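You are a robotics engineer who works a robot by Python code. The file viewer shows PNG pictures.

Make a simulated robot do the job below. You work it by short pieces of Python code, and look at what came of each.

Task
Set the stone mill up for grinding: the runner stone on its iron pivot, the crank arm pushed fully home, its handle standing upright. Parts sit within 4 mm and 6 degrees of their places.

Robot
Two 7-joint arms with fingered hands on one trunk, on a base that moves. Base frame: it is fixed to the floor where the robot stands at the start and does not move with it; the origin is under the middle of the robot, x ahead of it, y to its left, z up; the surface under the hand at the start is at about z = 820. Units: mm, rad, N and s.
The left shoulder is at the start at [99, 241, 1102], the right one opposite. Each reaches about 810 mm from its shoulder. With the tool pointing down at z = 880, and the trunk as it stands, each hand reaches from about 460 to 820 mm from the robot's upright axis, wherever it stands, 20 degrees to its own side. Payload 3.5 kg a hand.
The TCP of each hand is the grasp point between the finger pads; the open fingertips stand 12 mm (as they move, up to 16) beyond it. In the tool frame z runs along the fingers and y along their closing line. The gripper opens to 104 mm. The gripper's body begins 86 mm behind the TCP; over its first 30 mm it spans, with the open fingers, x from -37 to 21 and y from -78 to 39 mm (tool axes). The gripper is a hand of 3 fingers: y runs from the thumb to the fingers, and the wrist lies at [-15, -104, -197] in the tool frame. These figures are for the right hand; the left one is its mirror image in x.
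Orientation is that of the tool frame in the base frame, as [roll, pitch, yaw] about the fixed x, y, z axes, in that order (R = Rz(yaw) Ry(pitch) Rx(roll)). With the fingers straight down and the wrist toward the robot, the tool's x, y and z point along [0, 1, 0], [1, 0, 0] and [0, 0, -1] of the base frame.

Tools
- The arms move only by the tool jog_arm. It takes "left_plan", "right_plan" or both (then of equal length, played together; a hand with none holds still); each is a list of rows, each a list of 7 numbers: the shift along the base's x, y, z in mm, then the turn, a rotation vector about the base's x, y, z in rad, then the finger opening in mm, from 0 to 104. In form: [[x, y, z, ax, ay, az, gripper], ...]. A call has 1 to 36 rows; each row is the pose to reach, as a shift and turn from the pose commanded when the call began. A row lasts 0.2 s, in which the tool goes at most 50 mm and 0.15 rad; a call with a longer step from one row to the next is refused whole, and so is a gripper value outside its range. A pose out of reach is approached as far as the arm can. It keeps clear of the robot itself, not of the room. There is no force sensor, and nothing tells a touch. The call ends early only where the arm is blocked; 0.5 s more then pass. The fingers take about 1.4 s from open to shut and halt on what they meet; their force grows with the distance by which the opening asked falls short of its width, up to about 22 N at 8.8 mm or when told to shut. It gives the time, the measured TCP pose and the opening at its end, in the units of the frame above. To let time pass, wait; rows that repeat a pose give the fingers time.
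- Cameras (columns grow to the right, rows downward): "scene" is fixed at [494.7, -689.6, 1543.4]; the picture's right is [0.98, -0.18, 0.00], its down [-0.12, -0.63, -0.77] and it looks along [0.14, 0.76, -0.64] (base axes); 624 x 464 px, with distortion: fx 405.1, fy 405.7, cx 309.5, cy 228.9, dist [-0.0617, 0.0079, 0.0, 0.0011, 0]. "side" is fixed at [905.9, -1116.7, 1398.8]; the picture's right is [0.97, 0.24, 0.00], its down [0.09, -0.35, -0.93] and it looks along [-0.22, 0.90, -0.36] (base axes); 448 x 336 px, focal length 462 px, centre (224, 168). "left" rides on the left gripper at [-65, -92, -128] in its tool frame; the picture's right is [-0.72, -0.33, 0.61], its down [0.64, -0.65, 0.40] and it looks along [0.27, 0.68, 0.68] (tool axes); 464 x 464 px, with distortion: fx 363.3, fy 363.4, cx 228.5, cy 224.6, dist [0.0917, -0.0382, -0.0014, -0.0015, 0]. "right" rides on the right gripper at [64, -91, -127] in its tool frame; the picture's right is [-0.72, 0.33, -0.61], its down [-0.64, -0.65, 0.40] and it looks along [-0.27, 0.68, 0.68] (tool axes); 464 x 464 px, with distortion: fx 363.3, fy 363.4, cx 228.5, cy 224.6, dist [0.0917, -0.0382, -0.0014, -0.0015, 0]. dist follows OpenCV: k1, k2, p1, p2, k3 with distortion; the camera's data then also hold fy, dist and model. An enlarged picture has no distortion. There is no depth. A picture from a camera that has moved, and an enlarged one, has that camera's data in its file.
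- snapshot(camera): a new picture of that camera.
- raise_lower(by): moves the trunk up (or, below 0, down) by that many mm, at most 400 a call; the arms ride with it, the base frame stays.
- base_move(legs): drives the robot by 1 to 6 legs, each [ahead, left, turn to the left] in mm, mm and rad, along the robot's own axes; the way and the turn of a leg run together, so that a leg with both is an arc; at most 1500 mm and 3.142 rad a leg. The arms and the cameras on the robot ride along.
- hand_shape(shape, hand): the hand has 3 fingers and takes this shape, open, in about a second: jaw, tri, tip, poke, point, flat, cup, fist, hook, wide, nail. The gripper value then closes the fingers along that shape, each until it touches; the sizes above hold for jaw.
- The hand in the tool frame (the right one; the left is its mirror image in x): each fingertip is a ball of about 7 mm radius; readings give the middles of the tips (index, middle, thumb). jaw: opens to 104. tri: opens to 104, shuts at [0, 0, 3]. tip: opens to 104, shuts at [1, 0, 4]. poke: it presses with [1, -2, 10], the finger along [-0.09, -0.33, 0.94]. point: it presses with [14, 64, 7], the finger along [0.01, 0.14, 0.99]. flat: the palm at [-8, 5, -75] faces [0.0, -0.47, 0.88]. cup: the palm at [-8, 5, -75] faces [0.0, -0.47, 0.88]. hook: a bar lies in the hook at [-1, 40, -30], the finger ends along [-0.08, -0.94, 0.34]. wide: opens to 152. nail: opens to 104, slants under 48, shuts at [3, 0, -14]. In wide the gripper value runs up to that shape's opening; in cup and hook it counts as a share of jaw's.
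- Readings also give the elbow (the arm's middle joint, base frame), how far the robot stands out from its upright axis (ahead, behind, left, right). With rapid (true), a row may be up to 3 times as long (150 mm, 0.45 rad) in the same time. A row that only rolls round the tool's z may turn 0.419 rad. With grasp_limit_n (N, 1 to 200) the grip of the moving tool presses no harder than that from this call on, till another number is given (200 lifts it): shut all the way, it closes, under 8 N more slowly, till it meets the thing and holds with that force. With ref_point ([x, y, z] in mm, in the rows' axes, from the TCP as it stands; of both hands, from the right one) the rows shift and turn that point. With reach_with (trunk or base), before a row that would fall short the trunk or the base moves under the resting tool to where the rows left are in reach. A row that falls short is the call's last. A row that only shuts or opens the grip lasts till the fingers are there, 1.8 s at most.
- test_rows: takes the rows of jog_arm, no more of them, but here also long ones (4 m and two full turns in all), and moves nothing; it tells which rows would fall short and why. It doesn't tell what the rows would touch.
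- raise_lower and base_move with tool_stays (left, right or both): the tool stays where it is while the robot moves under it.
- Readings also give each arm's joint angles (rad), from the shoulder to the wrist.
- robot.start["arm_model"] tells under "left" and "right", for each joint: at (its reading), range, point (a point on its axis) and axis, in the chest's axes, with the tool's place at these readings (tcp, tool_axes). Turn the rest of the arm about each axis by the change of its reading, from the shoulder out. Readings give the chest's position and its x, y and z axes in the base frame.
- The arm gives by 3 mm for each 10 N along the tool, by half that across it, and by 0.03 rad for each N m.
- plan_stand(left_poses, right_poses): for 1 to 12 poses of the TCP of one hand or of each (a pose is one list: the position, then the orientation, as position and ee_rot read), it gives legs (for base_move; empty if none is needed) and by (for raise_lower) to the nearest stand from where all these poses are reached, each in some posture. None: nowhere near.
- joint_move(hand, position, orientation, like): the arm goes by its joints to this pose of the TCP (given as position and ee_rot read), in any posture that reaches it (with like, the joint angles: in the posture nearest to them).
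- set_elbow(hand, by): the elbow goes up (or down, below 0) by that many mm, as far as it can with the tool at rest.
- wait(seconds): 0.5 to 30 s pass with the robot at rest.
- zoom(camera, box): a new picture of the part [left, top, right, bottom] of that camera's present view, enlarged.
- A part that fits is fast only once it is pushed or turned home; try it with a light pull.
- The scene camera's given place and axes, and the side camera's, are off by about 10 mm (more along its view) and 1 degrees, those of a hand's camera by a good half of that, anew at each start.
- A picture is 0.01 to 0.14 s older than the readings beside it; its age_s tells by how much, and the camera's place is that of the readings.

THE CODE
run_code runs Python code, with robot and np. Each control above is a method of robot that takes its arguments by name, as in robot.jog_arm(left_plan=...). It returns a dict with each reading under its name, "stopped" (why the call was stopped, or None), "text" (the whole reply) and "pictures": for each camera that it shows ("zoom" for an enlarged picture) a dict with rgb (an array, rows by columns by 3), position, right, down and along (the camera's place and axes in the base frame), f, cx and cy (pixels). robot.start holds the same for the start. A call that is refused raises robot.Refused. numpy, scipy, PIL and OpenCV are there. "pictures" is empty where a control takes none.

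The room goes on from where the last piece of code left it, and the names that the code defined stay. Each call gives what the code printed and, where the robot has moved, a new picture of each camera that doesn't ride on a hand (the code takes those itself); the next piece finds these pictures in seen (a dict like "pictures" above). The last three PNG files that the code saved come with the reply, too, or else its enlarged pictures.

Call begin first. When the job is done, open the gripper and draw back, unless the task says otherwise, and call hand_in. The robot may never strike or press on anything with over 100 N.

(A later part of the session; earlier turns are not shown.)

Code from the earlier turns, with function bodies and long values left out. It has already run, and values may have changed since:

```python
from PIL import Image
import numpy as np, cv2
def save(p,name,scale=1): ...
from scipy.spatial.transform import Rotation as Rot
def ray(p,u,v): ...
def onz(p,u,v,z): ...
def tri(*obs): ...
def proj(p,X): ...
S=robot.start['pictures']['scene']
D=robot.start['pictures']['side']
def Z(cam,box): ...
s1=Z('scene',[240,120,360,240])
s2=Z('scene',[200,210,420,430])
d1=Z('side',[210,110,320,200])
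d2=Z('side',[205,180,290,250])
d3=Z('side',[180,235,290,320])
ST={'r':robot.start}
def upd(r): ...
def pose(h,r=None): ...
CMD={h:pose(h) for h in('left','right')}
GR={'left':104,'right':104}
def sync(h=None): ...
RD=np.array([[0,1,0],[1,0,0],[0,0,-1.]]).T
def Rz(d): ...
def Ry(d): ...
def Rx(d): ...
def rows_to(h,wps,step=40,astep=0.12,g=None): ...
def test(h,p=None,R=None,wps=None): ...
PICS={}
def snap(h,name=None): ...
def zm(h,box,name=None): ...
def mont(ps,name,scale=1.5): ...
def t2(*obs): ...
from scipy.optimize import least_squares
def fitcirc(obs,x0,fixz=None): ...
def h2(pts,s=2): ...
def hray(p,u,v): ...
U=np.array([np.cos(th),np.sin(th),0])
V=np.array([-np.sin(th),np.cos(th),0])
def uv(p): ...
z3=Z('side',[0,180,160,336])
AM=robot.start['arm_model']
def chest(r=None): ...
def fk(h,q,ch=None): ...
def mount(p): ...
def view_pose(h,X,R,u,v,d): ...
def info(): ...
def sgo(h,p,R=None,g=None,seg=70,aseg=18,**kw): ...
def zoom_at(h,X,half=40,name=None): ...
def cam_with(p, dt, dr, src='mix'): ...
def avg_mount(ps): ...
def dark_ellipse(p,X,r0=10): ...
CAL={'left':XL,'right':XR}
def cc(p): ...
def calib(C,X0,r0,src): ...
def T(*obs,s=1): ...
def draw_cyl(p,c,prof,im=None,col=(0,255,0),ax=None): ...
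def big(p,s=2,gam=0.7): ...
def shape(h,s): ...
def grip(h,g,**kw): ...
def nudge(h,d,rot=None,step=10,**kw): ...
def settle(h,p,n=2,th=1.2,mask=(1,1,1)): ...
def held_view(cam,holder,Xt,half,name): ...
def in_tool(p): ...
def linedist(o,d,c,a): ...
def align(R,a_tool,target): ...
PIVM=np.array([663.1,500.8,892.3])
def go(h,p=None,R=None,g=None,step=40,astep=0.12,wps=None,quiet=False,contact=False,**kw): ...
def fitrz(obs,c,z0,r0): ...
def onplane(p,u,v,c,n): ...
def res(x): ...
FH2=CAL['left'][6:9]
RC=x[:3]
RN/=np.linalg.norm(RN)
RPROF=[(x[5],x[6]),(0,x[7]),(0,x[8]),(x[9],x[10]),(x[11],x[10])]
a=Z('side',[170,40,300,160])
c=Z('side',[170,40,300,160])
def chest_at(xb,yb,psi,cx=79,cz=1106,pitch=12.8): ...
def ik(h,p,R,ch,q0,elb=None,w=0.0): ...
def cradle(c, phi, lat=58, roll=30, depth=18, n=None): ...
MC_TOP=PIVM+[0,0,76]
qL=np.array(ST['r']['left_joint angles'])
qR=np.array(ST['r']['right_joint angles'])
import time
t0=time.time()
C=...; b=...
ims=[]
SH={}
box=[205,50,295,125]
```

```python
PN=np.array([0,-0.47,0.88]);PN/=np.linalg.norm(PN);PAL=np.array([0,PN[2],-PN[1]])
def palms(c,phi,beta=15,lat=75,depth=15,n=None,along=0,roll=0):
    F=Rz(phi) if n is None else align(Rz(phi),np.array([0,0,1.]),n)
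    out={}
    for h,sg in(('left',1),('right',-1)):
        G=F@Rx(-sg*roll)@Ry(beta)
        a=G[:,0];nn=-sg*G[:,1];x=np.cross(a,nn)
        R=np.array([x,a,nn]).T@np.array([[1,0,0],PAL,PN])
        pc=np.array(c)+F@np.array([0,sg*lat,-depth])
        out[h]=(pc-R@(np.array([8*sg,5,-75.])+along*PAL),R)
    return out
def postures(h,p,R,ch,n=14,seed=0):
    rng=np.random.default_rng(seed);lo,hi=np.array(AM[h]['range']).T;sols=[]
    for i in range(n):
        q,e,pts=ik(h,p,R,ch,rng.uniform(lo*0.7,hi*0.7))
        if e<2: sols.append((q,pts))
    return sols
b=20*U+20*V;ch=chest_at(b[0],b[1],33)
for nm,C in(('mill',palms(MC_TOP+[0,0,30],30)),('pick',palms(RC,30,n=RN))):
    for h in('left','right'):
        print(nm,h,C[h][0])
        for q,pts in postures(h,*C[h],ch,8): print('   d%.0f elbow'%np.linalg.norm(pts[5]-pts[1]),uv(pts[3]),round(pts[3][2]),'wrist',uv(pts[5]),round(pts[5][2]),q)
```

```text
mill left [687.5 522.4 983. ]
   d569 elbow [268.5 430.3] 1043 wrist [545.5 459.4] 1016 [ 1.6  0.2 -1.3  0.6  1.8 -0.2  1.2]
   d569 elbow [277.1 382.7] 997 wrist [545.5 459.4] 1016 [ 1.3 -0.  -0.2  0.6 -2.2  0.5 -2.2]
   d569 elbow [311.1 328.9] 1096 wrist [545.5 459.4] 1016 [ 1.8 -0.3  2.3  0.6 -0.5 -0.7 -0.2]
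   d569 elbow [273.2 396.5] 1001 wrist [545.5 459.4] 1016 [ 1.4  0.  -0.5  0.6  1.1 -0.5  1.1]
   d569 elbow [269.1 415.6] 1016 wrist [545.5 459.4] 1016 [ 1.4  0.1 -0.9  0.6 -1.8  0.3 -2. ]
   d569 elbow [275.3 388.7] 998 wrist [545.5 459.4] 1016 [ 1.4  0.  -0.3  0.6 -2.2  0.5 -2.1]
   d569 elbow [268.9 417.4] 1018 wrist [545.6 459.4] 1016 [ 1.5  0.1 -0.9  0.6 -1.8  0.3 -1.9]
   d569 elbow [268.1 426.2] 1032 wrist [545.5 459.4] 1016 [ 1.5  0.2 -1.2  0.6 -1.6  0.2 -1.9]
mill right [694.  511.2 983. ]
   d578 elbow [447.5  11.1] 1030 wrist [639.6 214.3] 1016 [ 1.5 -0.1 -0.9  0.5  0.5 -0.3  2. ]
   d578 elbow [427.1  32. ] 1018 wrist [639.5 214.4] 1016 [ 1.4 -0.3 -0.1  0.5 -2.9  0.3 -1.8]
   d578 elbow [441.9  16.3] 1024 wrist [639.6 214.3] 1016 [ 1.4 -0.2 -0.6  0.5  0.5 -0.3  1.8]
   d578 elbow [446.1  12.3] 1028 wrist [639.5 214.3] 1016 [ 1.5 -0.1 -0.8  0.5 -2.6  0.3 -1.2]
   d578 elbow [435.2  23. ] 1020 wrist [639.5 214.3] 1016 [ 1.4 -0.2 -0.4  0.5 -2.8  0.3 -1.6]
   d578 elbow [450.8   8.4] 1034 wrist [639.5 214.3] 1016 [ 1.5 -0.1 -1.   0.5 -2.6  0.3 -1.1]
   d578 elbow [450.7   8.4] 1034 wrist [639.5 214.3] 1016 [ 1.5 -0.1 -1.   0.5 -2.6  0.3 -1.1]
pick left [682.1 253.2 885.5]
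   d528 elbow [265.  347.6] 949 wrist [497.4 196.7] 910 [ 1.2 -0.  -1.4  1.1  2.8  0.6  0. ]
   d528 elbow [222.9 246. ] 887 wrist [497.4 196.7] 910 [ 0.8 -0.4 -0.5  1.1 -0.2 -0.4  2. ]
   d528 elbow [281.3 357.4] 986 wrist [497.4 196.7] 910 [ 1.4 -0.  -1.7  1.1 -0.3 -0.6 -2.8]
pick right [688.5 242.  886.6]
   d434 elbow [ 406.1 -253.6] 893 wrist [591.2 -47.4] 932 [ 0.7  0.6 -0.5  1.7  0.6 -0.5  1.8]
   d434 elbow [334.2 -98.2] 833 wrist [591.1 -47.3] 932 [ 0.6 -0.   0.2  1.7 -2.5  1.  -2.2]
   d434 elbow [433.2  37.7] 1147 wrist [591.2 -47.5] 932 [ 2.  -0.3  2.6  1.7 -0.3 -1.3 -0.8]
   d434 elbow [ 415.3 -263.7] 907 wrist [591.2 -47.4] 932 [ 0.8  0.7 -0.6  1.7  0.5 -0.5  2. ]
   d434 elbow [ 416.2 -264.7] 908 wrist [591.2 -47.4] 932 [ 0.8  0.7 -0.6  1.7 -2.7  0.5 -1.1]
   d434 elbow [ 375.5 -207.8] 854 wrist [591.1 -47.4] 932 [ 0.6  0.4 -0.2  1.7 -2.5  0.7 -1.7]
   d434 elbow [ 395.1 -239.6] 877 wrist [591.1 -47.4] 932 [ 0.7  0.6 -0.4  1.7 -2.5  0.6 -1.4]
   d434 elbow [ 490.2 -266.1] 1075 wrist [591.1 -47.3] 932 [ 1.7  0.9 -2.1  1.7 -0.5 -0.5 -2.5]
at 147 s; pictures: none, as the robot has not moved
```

```python
BC2=T(('R1',213/2,373/2),('R2',470/2,595/2),('H1',102/2,75/2),('H2',346/2,33/2));print(BC2)
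TC=T(('R1',362/2,236/2),('R3',636/2,433/2))
print('table corner by z',[onz(cc('R1'),181,118,z) for z in(815,818,821)])
AHc=CAL['right'][6:9];BC1=np.array([665.7,152.1,831.3]);PV0=np.array([649.1,25.8,874.1]);BHc=np.array([663.1,500.6,891.5])
fx={'scene':[(s1,279,89,BHc),(s1,289,250,FH2),(s2,324,65,PV0),(s2,430,163,AHc),(s2,463,280,BC2[0]),(s2,318,27,BC1),(s1,358,392,BC1)],
    'side':[(d1,238,94,BHc),(d1,158,176,FH2),(d2,168,45,PV0),(d2,275,235,AHc),(d3,257,107,BC2[0]),(d2,238,33,BC1)]}
for k,o in fx.items():
    def res(x):
        out=[]
        for p,u,v,X in o:
            oo,d=ray(cam_with(p,x[:3],x[3:]/1000),u,v);w=X-oo;out+=list((w-d*(w@d))/0.8)
        return np.array(out+list(x[:3]/[10,10,25])+list(x[3:]/17))
    s=least_squares(res,np.zeros(6));CAL[k]=s.x;print(k,s.x,s.cost*2)
def cc(p):
    if isinstance(p,str): p=PICS[p]
    if 'hand' in p: x=CAL[p['hand']]
    else: x=CAL['scene' if abs(p['position'][0]-494.7)<1 else 'side']
    return cam_with(p,x[:3],x[3:6]/1000)
print('table edge',[uv(onz(cc(S),u,v,818)) for u,v in((162,160),(200,428),(464,338))],[uv(onz(cc(D),u,v,818)) for u,v in((161,138),(72,266),(324,280))])
rows=[hray(cc('L2'),100/2,185/2),hray(cc('L2'),0,118/2),hray(cc(S),319,60),hray(cc(s1),380,30)]
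A=np.array([r_[0] for r_ in rows]);b=np.array([r_[1] for r_ in rows]);c=np.linalg.lstsq(A,b,rcond=None)[0];print('corner',uv(c))
print('table far',uv(onz(cc('L2'),455/2,447/2,818)),uv(onz(cc('L2'),510/2,740/2,818)),uv(onz(cc('L2'),927/2,135/2,818)))
print('chest front',[uv(tri((cc(S),u,v),(cc(D),u2,v2))[0]) for u,v,u2,v2 in((117,240,92,165),)])
save(Z('scene',[170,340,330,464]),'a.png',1.5);save(Z('side',[40,230,200,336]),'b.png',2)
```

```text
(array([ 729. , -257.4,  830.3]), [1.5, 1.5, 1.0, 1.4])
table corner by z [array([ 910.5, -264.6,  815. ]), array([ 906.5, -264.7,  818. ]), array([ 902.6, -264.7,  821. ])]
scene [ 6.6 14.  11.4 -2.4  1.6  9.1] 15.13851564998761
side [-1.9  8.8  6.5  5.2 -4.  -2.3] 10.294874778211044
table edge [array([314.1, 568.7]), array([ 308. , -403.9]), array([ 851.4, -404.1])] [array([293.1, 550.7]), array([ 303.5, -400.5]), array([ 853.4, -402.8])]
corner [891.2 557.5]
table far [855.7 547.4] [642.1 554.1] [859.1 209.1]
chest front [array([178.4,  98.8])]
at 147 s; pictures: a.png, b.png
```

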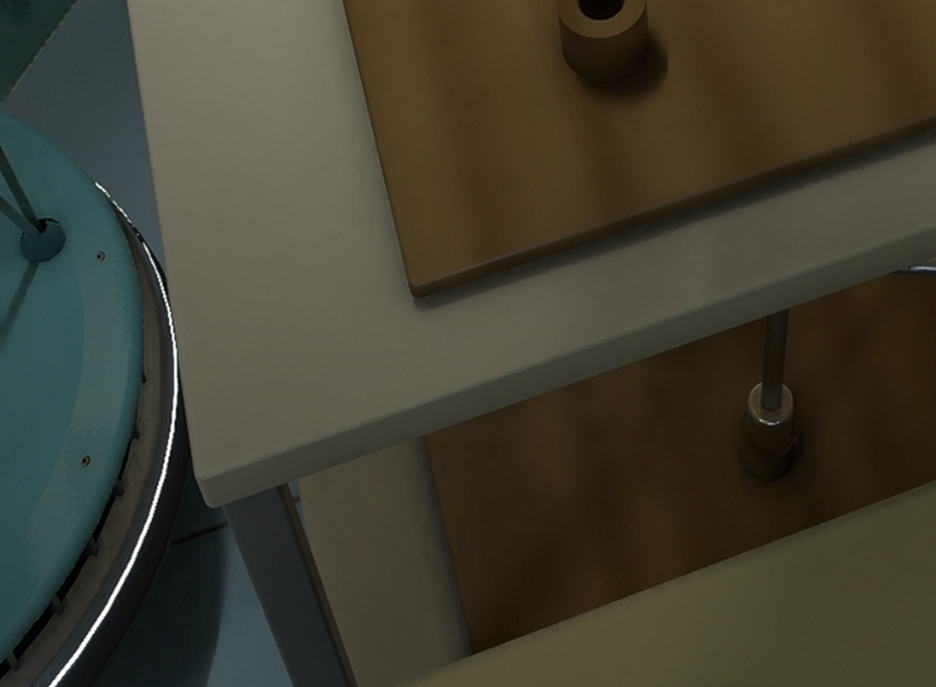

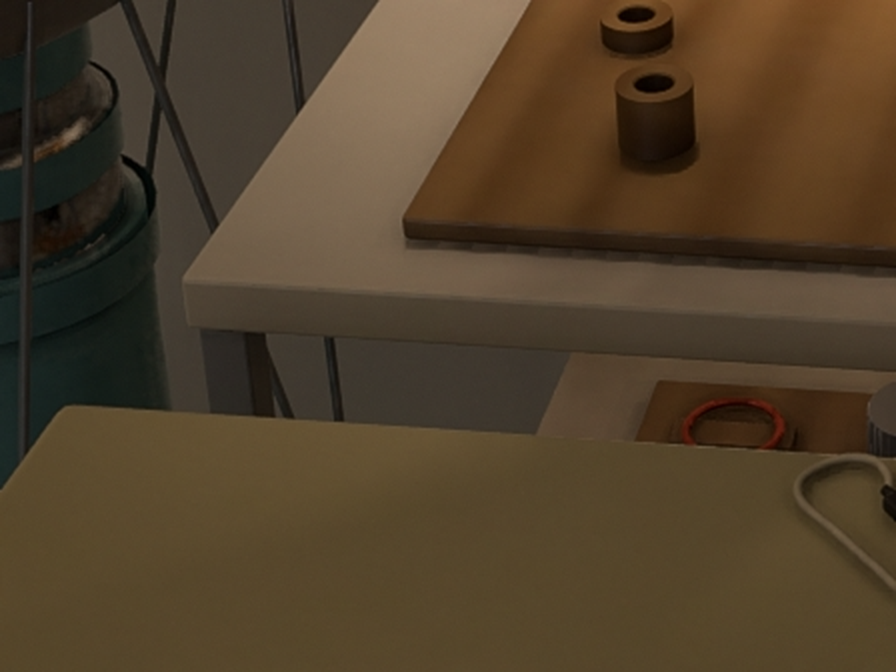

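```python
qL0=np.array([1.4,0.1,-0.9,0.6,1.3,-0.3,1.2]);qR0=np.array([1.4,0,-0.6,0.6,0.5,-0.3,1.8])
for ub,vb,psi in((45,30,30),(45,50,32),(45,70,33),(45,90,33)):
    b=ub*U+vb*V;ch=chest_at(b[0],b[1],psi,74,1119,11.9)
    for nm,C in(('mill30',palms(MC_TOP+[0,0,30],30)),('mill35',palms(MC_TOP+[0,0,30],35)),('mid',palms((MC_TOP+RC)/2+[0,0,65],35)),('pick35',palms(RC,35,n=RN)),('pick50',palms(RC,50,n=RN))):
        o=[]
        for h,q0 in(('left',qL0),('right',qR0)):
            q,e,pts=ik(h,*C[h],ch,q0)
            o.append('%s e%.0f d%.0f elbow u%.0f v%.0f z%.0f wrist %s'%(h,e,np.linalg.norm(pts[5]-pts[1]),*uv(pts[3]),pts[3][2],uv(pts[5])))
        print((ub,vb,psi),nm,' | '.join(o))
```

```text
(45, 30, 30) mill30 left e0 d537 elbow u268 v448 z984 wrist [545.5 459.4] | right e0 d573 elbow u449 v9 z1017 wrist [639.6 214.3]
(45, 30, 30) mill35 left e0 d527 elbow u266 v428 z961 wrist [540.3 442.7] | right e0 d579 elbow u455 v13 z1039 wrist [655.4 206.8]
(45, 30, 30) mid left e0 d481 elbow u261 v359 z913 wrist [516.4 310.9] | right e0 d485 elbow u467 v-138 z943 wrist [631.4  75. ]
(45, 30, 30) pick35 left e0 d502 elbow u217 v217 z875 wrist [492.1 180.1] | right e0 d442 elbow u429 v-271 z926 wrist [607.  -54.9]
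(45, 30, 30) pick50 left e0 d508 elbow u232 v243 z880 wrist [485.3 128.6] | right e0 d483 elbow u435 v-238 z917 wrist [657.3 -68.7]
(45, 50, 32) mill30 left e0 d540 elbow u268 v452 z982 wrist [545.5 459.4] | right e0 d551 elbow u459 v4 z981 wrist [639.6 214.3]
(45, 50, 32) mill35 left e0 d530 elbow u266 v434 z961 wrist [540.3 442.7] | right e0 d558 elbow u471 v-3 z997 wrist [655.4 206.8]
(45, 50, 32) mid left e0 d489 elbow u261 v376 z923 wrist [516.4 310.9] | right e0 d467 elbow u468 v-136 z934 wrist [631.4  75. ]
(45, 50, 32) pick35 left e0 d515 elbow u221 v244 z883 wrist [492.1 180.1] | right e0 d430 elbow u429 v-271 z937 wrist [607.  -54.8]
(45, 50, 32) pick50 left e0 d522 elbow u247 v275 z899 wrist [485.3 128.6] | right e0 d473 elbow u435 v-238 z922 wrist [657.3 -68.7]
(45, 70, 33) mill30 left e0 d539 elbow u269 v458 z976 wrist [545.5 459.4] | right e0 d534 elbow u464 v3 z963 wrist [639.6 214.3]
(45, 70, 33) mill35 left e0 d530 elbow u265 v450 z964 wrist [540.3 442.7] | right e0 d542 elbow u477 v-6 z978 wrist [655.3 206.8]
(45, 70, 33) mid left e0 d494 elbow u261 v375 z922 wrist [516.4 310.9] | right e0 d455 elbow u471 v-139 z935 wrist [631.4  75. ]
(45, 70, 33) pick35 left e0 d524 elbow u227 v268 z890 wrist [492.1 180.1] | right e0 d424 elbow u428 v-269 z950 wrist [607.  -54.8]
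(45, 70, 33) pick50 left e0 d533 elbow u250 v281 z909 wrist [485.3 128.6] | right e0 d467 elbow u435 v-239 z933 wrist [657.3 -68.7]
(45, 90, 33) mill30 left e0 d534 elbow u269 v483 z982 wrist [545.5 459.4] | right e0 d522 elbow u466 v4 z953 wrist [639.6 214.3]
(45, 90, 33) mill35 left e0 d526 elbow u267 v464 z961 wrist [540.3 442.8] | right e0 d530 elbow u479 v-6 z969 wrist [655.3 206.8]
(45, 90, 33) mid left e0 d495 elbow u264 v386 z923 wrist [516.4 310.9] | right e0 d447 elbow u469 v-138 z937 wrist [631.4  75. ]
(45, 90, 33) pick35 left e0 d530 elbow u235 v289 z897 wrist [492.1 180.1] | right e0 d422 elbow u426 v-266 z966 wrist [607.  -54.8]
(45, 90, 33) pick50 left e6 d535 elbow u251 v292 z913 wrist [482.2 133.7] | right e0 d466 elbow u424 v-222 z924 wrist [657.3 -68.7]
at 147 s; pictures: none, as the robot has not moved
```

```python
shape('left','flat')
go('right',[470,-380,1060],Rz(-10)@RD)
go('left',[630,190,1030],Rz(15)@RD)
b=45*U+50*V
upd(robot.base_move(legs=[[float(b[0]-1.3),float(b[1]),0]],tool_stays='left'));info()
upd(robot.base_move(legs=[[0,0,0.28]],tool_stays='left'));info()
```

```text
flat 0.0 [[-12.5, 95.1, -22.9], [10.9, 102.2, -14.5], [-42.4, 55.2, -46.4]]
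right at [ 468.8 -381.9 1058.5] err [-1.2 -1.9 -1.5] ang [0.1 0.2 0. ] gap 103.8
left at [ 632.5  191.  1027.8] err [ 2.5  1.  -2.2] ang [ 0.4 -0.3 -0.1] gap 0.0
left tcp [ 631.   189.4 1029.5] elbow [388.8, 420.3, 1209.9] uv [449.8 354.3] wrist uv [547.   92.4] [580.2  96. ] q [2.126, 0.515, -1.686, 1.686, 1.234, -1.501, 1.429]
right tcp [ 503.1 -326.4 1058.3] elbow [195.9, -475.9, 1148.7] uv [ 119.  -500.7] wrist uv [ 343.9 -380.4] [ 375.  -391.1] q [2.107, 1.424, -1.419, 2.122, 1.374, -1.532, 0.845]
base [38.2, 58.3, 0.002] out [708.0, 240.0, 428.0, 601.0] chest [108.5, 56.3, 1122.0] [-216.0, 538.0]
left tcp [ 631.8  191.5 1027.7] elbow [339.0, 384.7, 1207.1] uv [395.  326.9] wrist uv [548.2  90.8] [581.5  94.5] q [2.086, 0.061, -1.655, 1.285, 1.267, -1.372, 1.248]
right tcp [ 592.9 -180.1 1057.6] elbow [338.0, -415.2, 1148.3] uv [ 268.9 -463. ] wrist uv [ 453.  -281.1] [ 485.8 -282.8] q [2.103, 1.424, -1.417, 2.122, 1.372, -1.532, 0.845]
base [28.0, 56.5, 0.28] out [727.0, 240.0, 301.0, 601.0] chest [107.1, 76.3, 1121.6] [-216.0, 538.0]
at 155 s; pictures: scene, side
```

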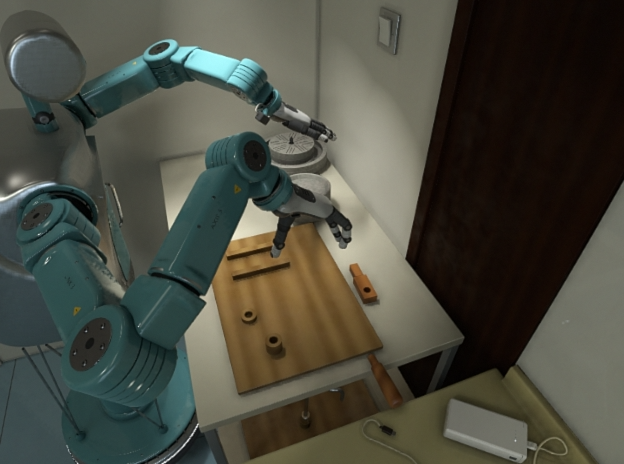

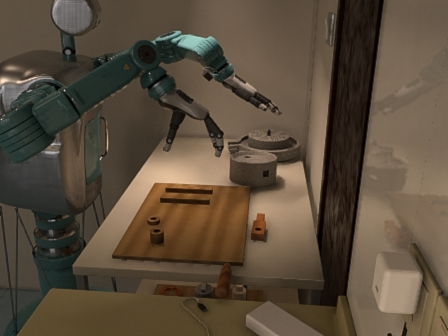

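```python
sync()
go('left',[590,290,1040],Rz(25)@RD)
upd(robot.base_move(legs=[[8,-2,0],[0,0,0.278]],tool_stays='left'));info();sync()
```

```text
left at [ 590.   287.5 1040.3] err [ 0.  -2.5  0.3] ang [-0.  -0.2 -0.1] gap 0.0
left tcp [ 591.4  285.2 1041.8] elbow [265.0, 417.3, 1214.7] uv [327.  370.7] wrist uv [523.2 174. ] [555.1 183.3] q [2.108, -0.072, -1.623, 1.199, 1.307, -1.367, 1.199]
right tcp [ 642.6  -21.6 1057.3] elbow [461.7, -315.3, 1148.5] uv [ 406.7 -383.6] wrist uv [ 533.5 -159.2] [ 565.6 -152. ] q [2.08, 1.424, -1.395, 2.122, 1.37, -1.534, 0.843]
base [45.8, 55.4, 0.552] out [704.0, 240.0, 297.0, 601.0] chest [105.2, 94.9, 1123.0] [-217.0, 537.0]
at 159 s; pictures: scene, side
```

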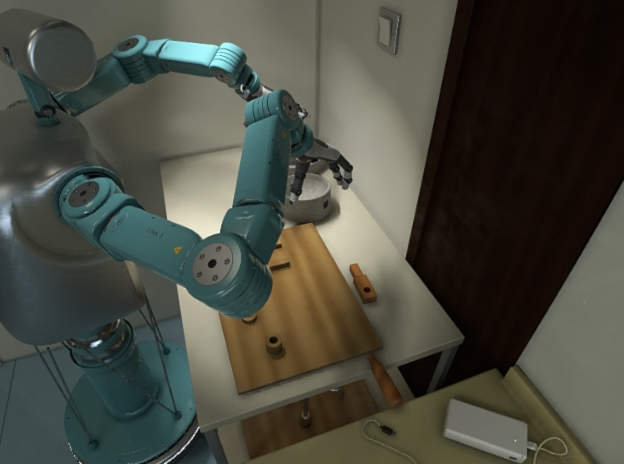

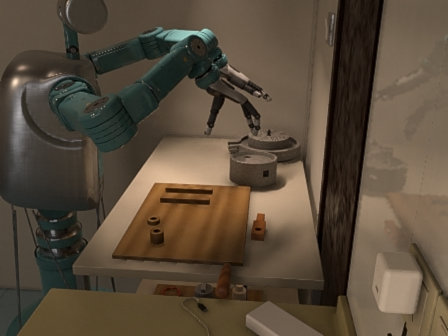

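```python
shape('right','flat')
C=palms(RC+[-20,0,140],35,beta=20,lat=125)
for h in('left','right'):
    print(h,C[h][0],np.degrees(np.linalg.norm(Rot.from_matrix(C[h][1]@CMD[h][1].T).as_rotvec())),test(h,*C[h]))
```

```text
flat 96.2 [[11.6, 93.6, -21.4], [-10.5, 101.9, -14.7], [48.2, 52.1, -44.9]]
left [ 630.8  297.3 1023.5] 94.89949019758325 every row is in reach
left fingertips at the last pose, as now bent (base frame): [[651.0, 394.0, 1009.0], [653.0, 396.0, 984.0], [624.0, 376.0, 1051.0]]
right [ 695.6  204.8 1023.5] 85.63244758171754 every row is in reach
right fingertips at the last pose, as now bent (base frame): [[791.0, 195.0, 1010.0], [791.0, 198.0, 986.0], [766.0, 175.0, 1060.0]]
at 160 s; pictures: scene, side
```

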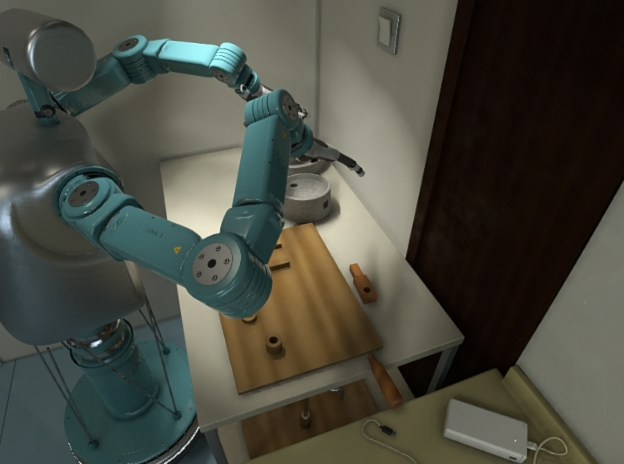

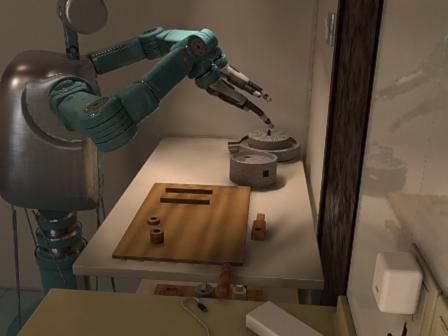

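```python
GR['left']=104;GR['right']=104
sgo('left',*C['left'],aseg=20);info()
sgo('right',*C['right'],aseg=25,seg=100);info()
print(ST['r']['left_fingertips'],ST['r']['right_fingertips'])
a=snap('left');b=snap('right');mont([a,b],'a.png',1.5)
```

```text
left at [ 629.9  297.5 1021.8] err [-0.9  0.2 -1.7] ang [-0.3  0.1 -0. ] gap 0.0
left tcp [ 629.9  297.5 1021.8] elbow [213.0, 487.2, 1004.5] uv [286.6 447.9] wrist uv [453.3 229.2] [505.5 228.9] q [1.347, 0.199, -1.237, 1.735, 0.113, -1.159, 2.81]
right tcp [ 642.4  -21.4 1057.3] elbow [462.0, -311.2, 1145.2] uv [ 407.6 -379.6] wrist uv [ 533.7 -159.7] [ 565.8 -152.5] q [2.079, 1.424, -1.396, 2.122, 1.368, -1.532, 0.845]
base [45.8, 55.4, 0.552] out [709.0, 240.0, 333.0, 601.0] chest [105.3, 94.3, 1123.1] [-217.0, 537.0]
right at [ 695.1  205.2 1024. ] err [-0.5  0.4  0.5] ang [ 0.2 -0.  -0. ] gap 0.0
left tcp [ 630.3  297.6 1022.2] elbow [213.5, 486.4, 1003.8] uv [287. 447.] wrist uv [453.6 229.7] [505.9 229.4] q [1.347, 0.199, -1.239, 1.733, 0.112, -1.157, 2.81]
right tcp [ 695.1  205.2 1024. ] elbow [505.4, -256.2, 1084.1] uv [ 459.1 -332.1] wrist uv [612.6 -96.2] [644.5 -54.8] q [1.484, 1.176, -1.37, 1.885, 0.888, -0.333, 2.314]
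base [45.8, 55.4, 0.552] out [723.0, 240.0, 333.0, 576.0] chest [105.2, 94.8, 1123.2] [-217.0, 537.0]
[[-11.8, 96.1, -25.1], [11.5, 106.4, -19.4], [-39.9, 56.8, -46.7]] [[11.0, 94.4, -21.6], [-11.3, 106.9, -20.1], [40.3, 55.7, -46.9]]
at 170 s; pictures: scene, side, a.png
```

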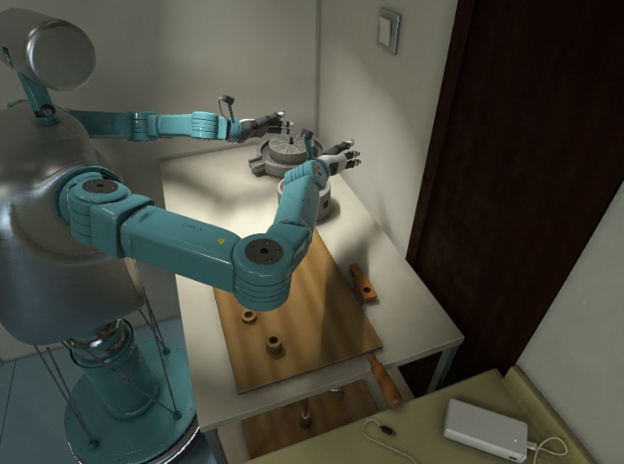

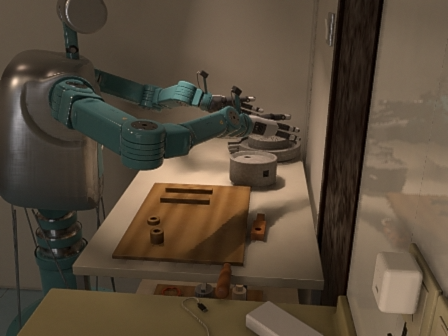

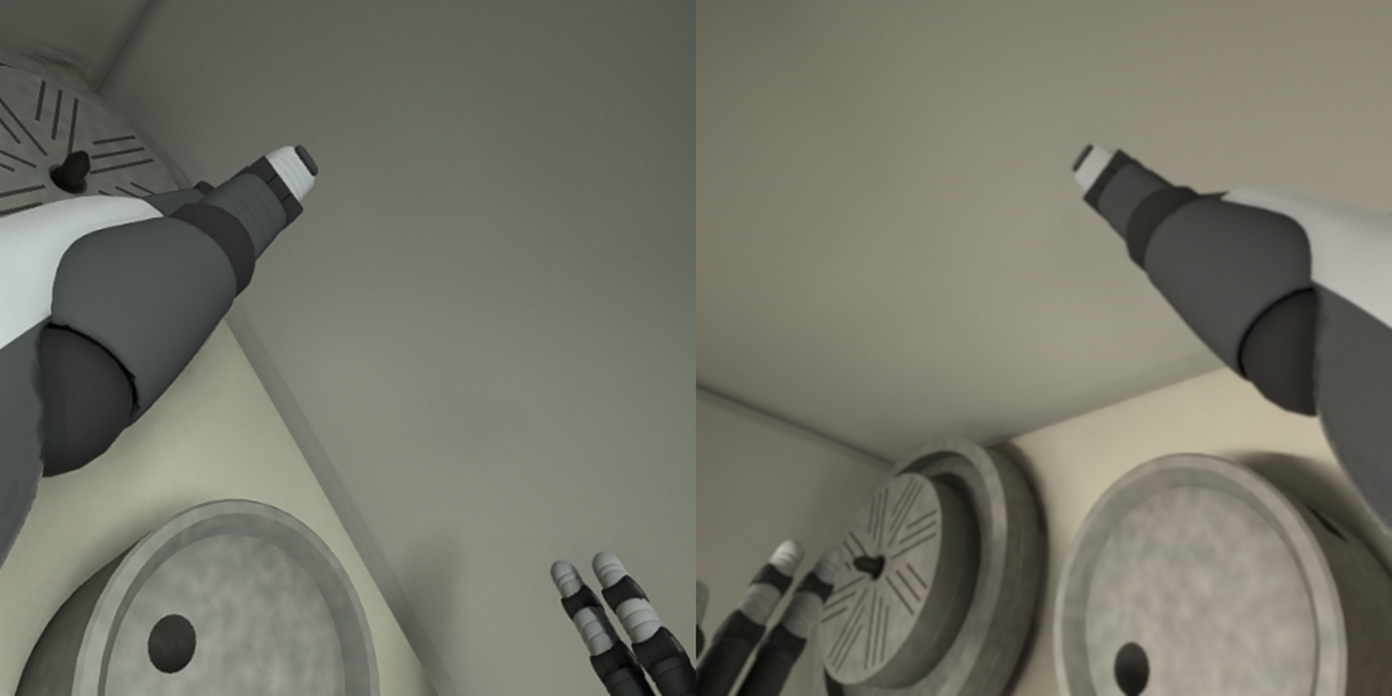

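```python
C=palms(RC+[-10,0,140],20,beta=20,lat=110)
sgo('left',*C['left'],aseg=20)
go('right',[640,60,1000],palms(RC,20,beta=20)['right'][1])
def zfix(cam,X,half):
    p=cc(S if cam=='scene' else D);u,v=proj(p,X)[0];return Z(cam,[int(u-half),int(v-half*0.75),int(u+half),int(v+half*0.75)])
t,R=pose('left');PALM={'left':np.array([8,5,-75.]),'right':np.array([-8,5,-75.])}
def mark(p,pts,s=2,cols=None):
    im=big(p,s);q=cc(p)
    for i,X in enumerate(pts):
        u,v=(proj(q,X)[0]+.5)*s-.5;cv2.circle(im,(int(round(u)),int(round(v))),3,(0,255,0) if i else (255,0,0),-1)
    return im
pts=[t+R@PALM['left']]+[t+R@(PALM['left']+PAL*k) for k in(-40,-20,20,40)]+[t+R@(PALM['left']+np.array([k,0,0])) for k in(-20,20)]+[t+R@np.array(f) for f in ST['r']['left_fingertips']]
a=zfix('side',pts[0],42);b=zfix('scene',pts[0],50)
Image.fromarray(mark(a,pts)).save('a.png');Image.fromarray(mark(b,pts,2)).save('b.png');info()
```

```text
left at [ 663.8  282.9 1023.8] err [1.  0.2 0.3] ang [-0.1 -0.1  0.1] gap 0.0
right at [ 642.8   60.2 1000.9] err [2.8 0.2 0.9] ang [-0.2 -0.3  0.2] gap 0.0
left tcp [ 662.3  283.5 1022.9] elbow [221.5, 489.4, 1026.0] uv [295.3 448.7] wrist uv [499.2 263.6] [549.6 249.9] q [1.421, 0.202, -1.255, 1.525, 0.38, -0.768, 2.581]
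right tcp [ 642.8   60.2 1000.9] elbow [363.2, -343.3, 984.5] uv [ 305.  -395.9] wrist uv [ 491.8 -198. ] [ 533.3 -166.3] q [-0.209, 1.065, 0.405, 2.351, 0.766, -0.648, 2.15]
base [45.8, 55.5, 0.552] out [745.0, 240.0, 341.0, 586.0] chest [105.7, 95.2, 1122.7] [-217.0, 537.0]
at 174 s; pictures: scene, side, a.png, b.png
```

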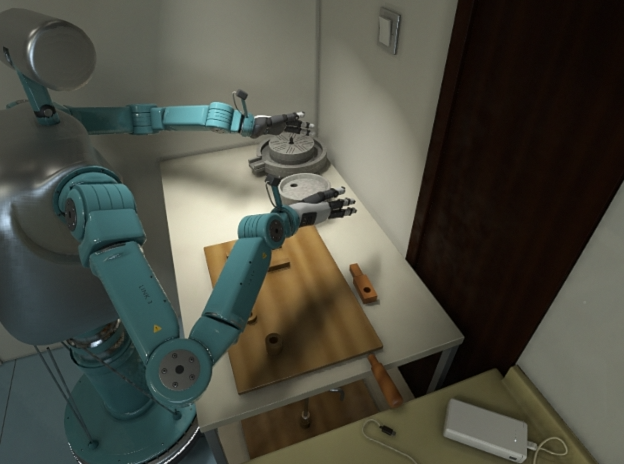

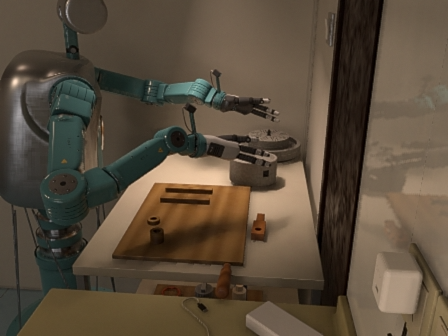

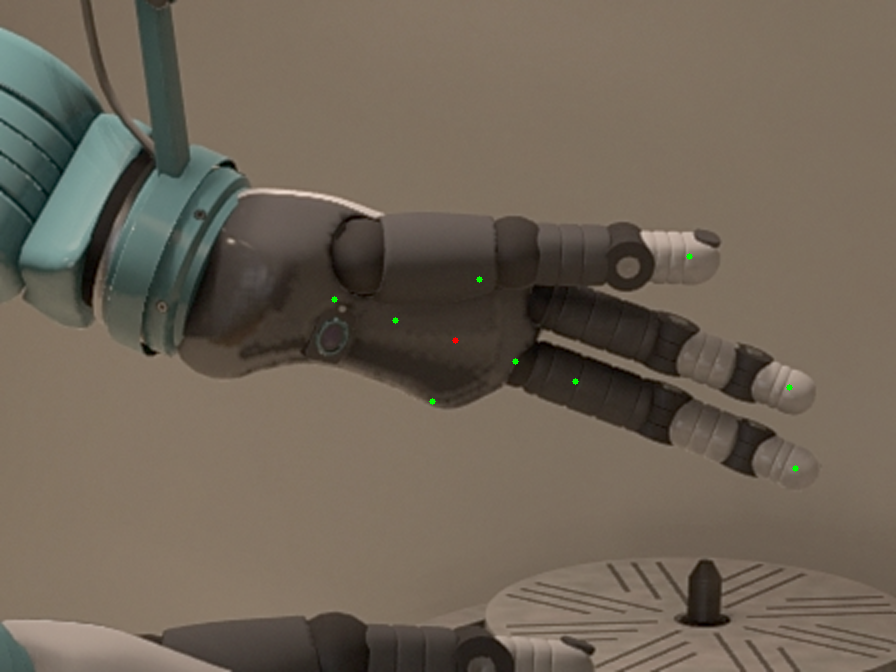

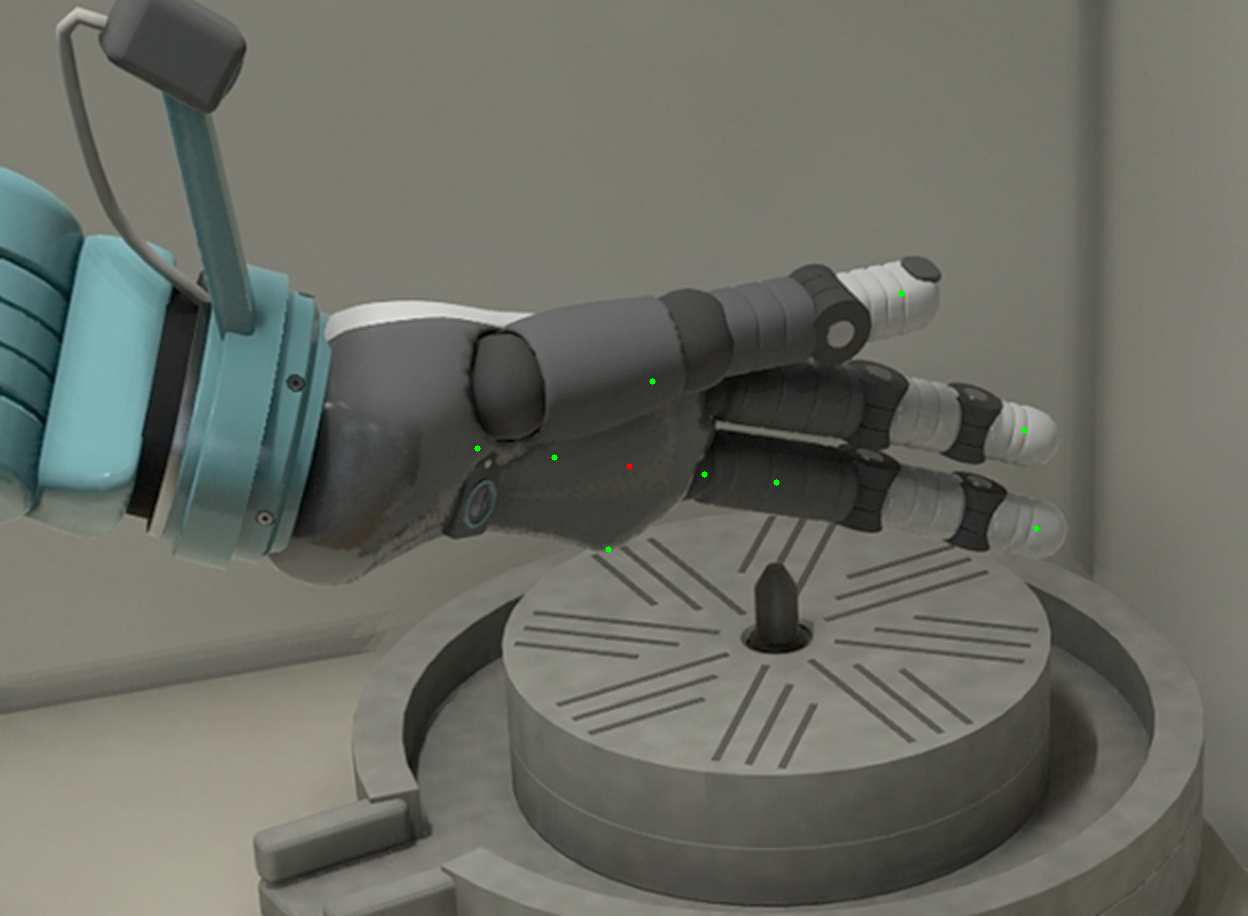

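```python
for h in('left','right'):
    shape(h,'cup');grip(h,0,grasp_limit_n=6)
def go2(tg,step=30,astep=0.09,contact=False,quiet=False,nmin=1,**kw):
    # tg: list of dicts {hand:(p,R)}; both arms move together
    rows={'left':[],'right':[]};cur={h:CMD[h] for h in rows}
    for T_ in (tg if isinstance(tg,list) else [tg]):
        n=nmin
        for h in rows:
            n=max(n,int(np.ceil(max(np.linalg.norm(T_[h][0]-cur[h][0])/step,np.linalg.norm(Rot.from_matrix(T_[h][1]@cur[h][1].T).as_rotvec())/astep)-1e-9)))
        for h in rows:
            pc,Rc=cur[h];rv=Rot.from_matrix(T_[h][1]@Rc.T).as_rotvec()
            for i in range(1,n+1):
                t=i/n;Ri=Rot.from_rotvec(rv*t).as_matrix()@Rc
                rows[h].append([float(v) for v in list(pc+(T_[h][0]-pc)*t-CMD[h][0])+list(Rot.from_matrix(Ri@CMD[h][1].T).as_rotvec())]+[float(GR[h])])
            cur[h]=T_[h]
    assert len(rows['left'])<=36,len(rows['left'])
    r=upd(robot.jog_arm(left_plan=rows['left'],right_plan=rows['right'],**kw))
    for h in rows:
        CMD[h]=cur[h];pm,Rm=pose(h);e=pm-cur[h][0];ea=np.degrees(Rot.from_matrix(Rm@cur[h][1].T).as_rotvec())
        if not quiet: print(' ',h,'at',pm,'err',e,'ang',ea,'elbow',uv(r[h+'_elbow']),round(r[h+'_elbow'][2]),'q',np.array(r[h+'_joint angles']))
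        if not contact and (np.linalg.norm(e)>5.5 or np.linalg.norm(ea)>1.3): print('FELL SHORT?',h);r['stopped']='short'
    if r.get('stopped'):
        print(r['text'])
        if not contact: sync()
    return r
c0=np.array([657,233,1010.])
go2(palms(c0,20,20,lat=80,depth=10))
for k in(0.25,0.5):
    c=c0+(np.array([663,501,1005.])-c0)*k
    r=go2(palms(c,20+12*k,20,lat=75,depth=10))
    if r.get('stopped') or uv(r['left_elbow'])[1]>480: break
```

```text
cup 60.2 [[-19.2, 97.9, -28.3], [9.7, 108.9, -22.6], [-51.1, 45.1, -38.4]]
grip 0 10.1 [[-18.5, 96.5, -24.8], [9.6, 12.6, 0.5], [-44.7, 47.1, -37.1]] [ 662.1  283.1 1023.3]
cup 59.9 [[18.9, 98.0, -26.8], [-9.5, 109.5, -24.8], [51.2, 43.1, -36.5]]
grip 0 0.2 [[16.2, 86.9, -16.4], [-8.8, 11.8, 1.2], [44.4, 45.6, -37.2]] [ 642.8   60.2 1000.8]
  left at [681.7 255.  995.4] err [-1.2  0.3 -1.5] ang [-0.1 -0.1  0.3] elbow [304.1 413.5] 1012 q [ 1.4  0.1 -1.3  1.4  0.3 -0.7  2.6]
  right at [692.5 235.9 997.8] err [1.7 2.8 0.9] ang [-0.2 -0.  -0.2] elbow [ 431.8 -239.7] 919 q [ 0.7  0.6 -0.4  2.   0.4 -1.   2.2]
  left at [684.6 318.  994.7] err [-0.6 -0.4 -1. ] ang [-0.1  0.   0.1] elbow [294.3 443.2] 1011 q [ 1.4  0.2 -1.2  1.4  0.3 -0.7  2.6]
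  right at [689.2 308.8 994.5] err [-1.1  2.4 -1.2] ang [-0.2 -0.2 -0. ] elbow [ 453.5 -176. ] 918 q [ 0.9  0.5 -0.5  1.8  0.3 -0.9  2.1]
  left at [687.5 386.4 994.6] err [ 1.8 -0.4  0.2] ang [-0.1 -0.   0. ] elbow [279.6 471.9] 1024 q [ 1.4  0.3 -1.3  1.3  0.4 -0.6  2.5]
  right at [690.8 377.6 995.2] err [-0.6  2.5  0.8] ang [-0.  -0.   0.1] elbow [ 465.2 -123.3] 933 q [ 1.   0.3 -0.6  1.6  0.3 -0.9  2.1]
at 191 s; pictures: scene, side
```

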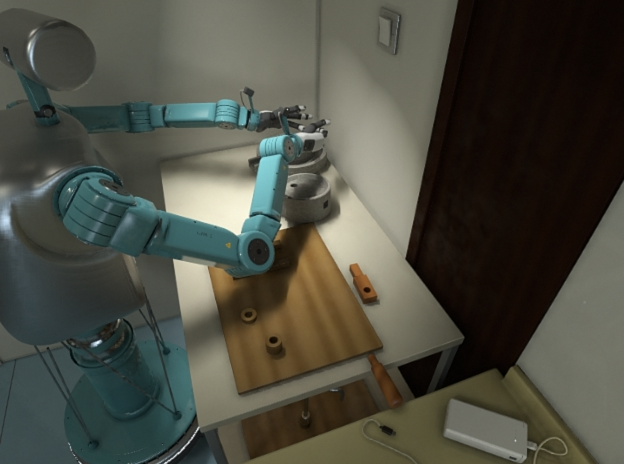

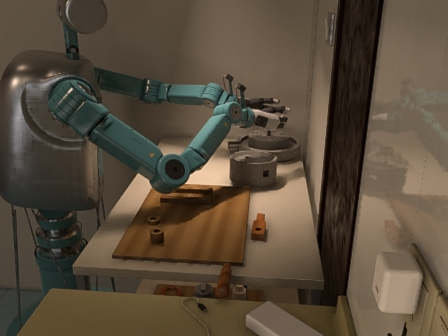

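```python
print(ST['r']['left_fingertips'],ST['r']['right_fingertips'])
upd(robot.set_elbow(hand='left',by=-80));upd(robot.set_elbow(hand='right',by=130));info()
for k in(0.75,0.9,1.0):
    c=c0+(np.array([663,501,1005.])-c0)*k
    r=go2(palms(c,20+12*k,20,lat=75,depth=10))
    if r.get('stopped') or uv(r['left_elbow'])[1]>478: break
info()
```

```text
[[-18.5, 96.5, -24.8], [9.6, 12.6, 0.5], [-44.7, 47.1, -37.1]] [[9.6, 33.5, 1.2], [-8.8, 11.8, 1.2], [44.4, 45.6, -37.2]]
left tcp [687.1 385.2 994. ] elbow [209.0, 441.6, 948.2] uv [275.5 403.5] wrist uv [530.7 340.8] [582.3 332.4] q [1.105, 0.063, -0.675, 1.319, 0.407, -0.757, 1.92]
right tcp [691.2 377.3 994.7] elbow [543.9, -88.8, 1055.8] uv [ 523.3 -172.8] wrist uv [606.4  92.2] [644.6 127.9] q [1.522, 0.607, -1.45, 1.593, 0.279, -0.675, 2.913]
base [45.8, 55.4, 0.552] out [812.0, 240.0, 312.0, 457.0] chest [105.5, 94.9, 1123.1] [-217.0, 537.0]
  left at [685.9 453.8 992.7] err [-0.3 -1.3 -0.5] ang [-0.1  0.   0.1] elbow [270.5 430.4] 959 q [ 1.1  0.1 -0.6  1.2  0.5 -0.7  1.8]
  right at [692.1 443.8 993.8] err [-0.4  0.1  0.6] ang [-0.1 -0.  -0.2] elbow [ 520.  -106.9] 1040 q [ 1.5  0.4 -1.3  1.3  0.4 -0.6  2.7]
  left at [686.6 495.2 992.9] err [ 0.2 -0.9  0.5] ang [-0.2  0.   0.2] elbow [274.3 442.8] 974 q [ 1.2  0.2 -0.6  1.1  0.6 -0.7  1.8]
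  right at [694.9 484.1 993.2] err [ 1.9 -0.8  0.8] ang [-0.1 -0.  -0.1] elbow [511.9 -60.9] 1039 q [ 1.5  0.2 -1.3  1.1  0.5 -0.5  2.5]
  left at [687.9 521.9 993.1] err [ 1.4 -1.5  1.2] ang [ 0.  -0.  -0.1] elbow [275.4 448.7] 976 q [ 1.2  0.2 -0.6  1.1  0.7 -0.6  1.7]
  right at [695.3 511.2 992. ] err [ 1.9 -1.1  0.1] ang [ 0.1  0.  -0.2] elbow [504.7 -28.2] 1051 q [ 1.5  0.1 -1.3  0.9  0.6 -0.4  2.4]
left tcp [687.9 521.9 993.1] elbow [201.8, 486.3, 976.3] uv [275.4 448.7] wrist uv [546.8 453.1] [599.  450.1] q [1.218, 0.192, -0.62, 1.065, 0.67, -0.621, 1.702]
right tcp [695.3 511.2 992. ] elbow [502.9, 51.1, 1050.9] uv [504.7 -28.2] wrist uv [650.7 212.2] [684.9 251.7] q [1.532, 0.105, -1.33, 0.855, 0.579, -0.405, 2.431]
base [45.8, 55.4, 0.552] out [877.0, 240.0, 355.0, 318.0] chest [105.6, 95.2, 1120.6] [-217.0, 537.0]
at 200 s; pictures: scene, side
```

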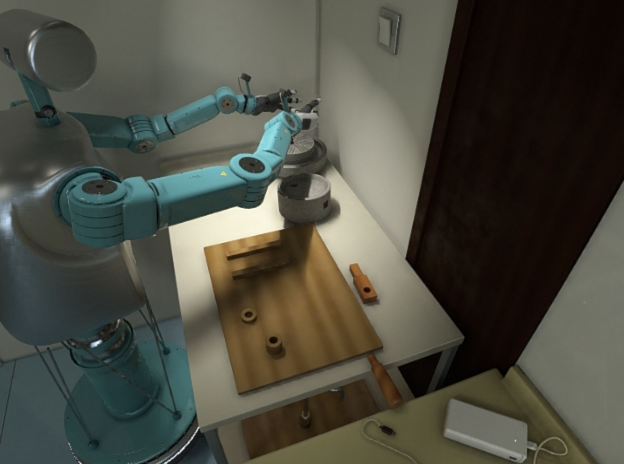

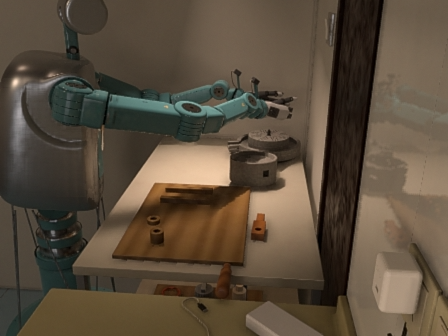

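```python
for k in(0.6,0.3,0.0):
    c=c0+(np.array([663,501,1005.])-c0)*k
    r=go2(palms(c,20+12*k,20,lat=75+25*(1-k),depth=10),quiet=(k>0))
def palmco(h,tips):
    sg=1 if h=='right' else -1
    return np.array([[(np.array(f)-PALM[h])@PAL,(np.array(f)-PALM[h])@PN,sg*(f[0]-PALM[h][0])] for f in tips])
def grip2(g,n=8,**kw):
    GR['left']=GR['right']=g
    r=upd(robot.jog_arm(left_plan=[[0]*6+[g]]*n,right_plan=[[0]*6+[g]]*n,**kw))
    for h in('left','right'):
        pc=palmco(h,r[h+'_fingertips']);print(g,h,pc.ravel(),'radius',np.hypot(pc[:2,0]*0.94,75-pc[:2,1]))
    return r
grip2(104,10,grasp_limit_n=200)
for g in(80,65,55,45): grip2(g)
```

```text
left at [675.4 275.5 996.1] err [-0.7  2.  -0.8] ang [-0.  -0.   0.2] elbow [279.8 373. ] 940 q [ 1.1 -0.  -0.8  1.4  0.3 -0.8  2.1]
  right at [697.8 215.5 998.2] err [0.2 1.2 1.3] ang [-0.2  0.  -0.2] elbow [ 458.  -309.8] 1021 q [ 1.1  1.  -1.   2.   0.3 -0.8  2.7]
104 left [103.4   1.2  26.4 116.6  -4.2  -1.5  49.8  20.1  61.6] radius [122.  135.2]
104 right [104.   -2.3  27.7 115.6  -3.6  -2.7  50.5  19.3  62.1] radius [124.6 134.1]
80 left [102.1   6.9  25.5 113.8   5.5  -2.3  49.8  18.7  61.9] radius [117.7 127.6]
80 right [102.1  10.1  26.3 113.8   5.9  -2.3  51.3  18.4  62.1] radius [115.9 127.4]
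65 left [102.1  12.4  25.4 112.6  12.4  -2.1  50.7  18.7  61. ] radius [114.6 123. ]
65 right [100.2  12.1  26.5 112.8  12.   -1.7  50.   18.2  62.4] radius [113.3 123.4]
55 left [ 99.1  16.2  25.2 110.3  17.6  -1.9  49.4  18.7  60.7] radius [110.2 118.5]
55 right [ 99.8  15.3  25.1 110.7  16.9  -2.2  49.   19.2  61.9] radius [111.2 119.2]
45 left [ 98.2  20.   24.  109.7  19.5  -2.1  49.8  18.7  61.9] radius [107.5 117.1]
45 right [ 98.5  19.6  24.3 108.5  20.7  -2.1  49.   19.2  61.9] radius [107.9 115.5]
at 223 s; pictures: scene, side
```

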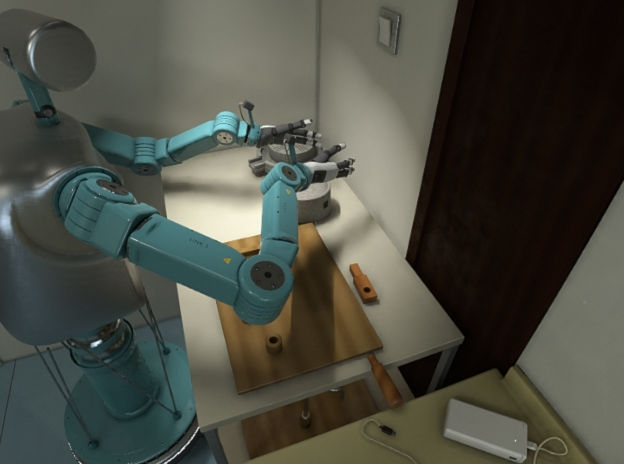

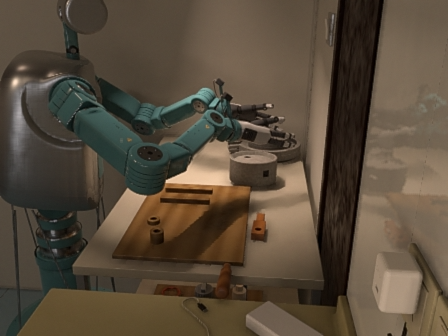

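```python
for g in(32,22): grip2(g)
a=zoom_at('left',RC,110,'q1');b=zoom_at('right',RC,110,'q2')
mont([draw_cyl(cc(p),RC,RPROF,big(p,1.5),ax=RN) for p in(a,b)],'a.png',1)
```

```text
32 left [ 93.3  26.8  24.  104.8  27.8  -2.3  50.1  18.4  61.9] radius [100.1 109.2]
32 right [ 94.   27.   23.9 104.3  27.8  -2.   50.8  19.   62.5] radius [100.6 108.8]
22 left [ 90.7  31.8  23.1 101.3  33.6  -2.   50.2  18.3  60.2] radius [ 95.6 103.8]
22 right [89.2 30.9 23.  99.6 33.8 -0.8 49.8 18.7 61.5] radius [ 94.7 102.3]
at 227 s; pictures: scene, side, a.png
```

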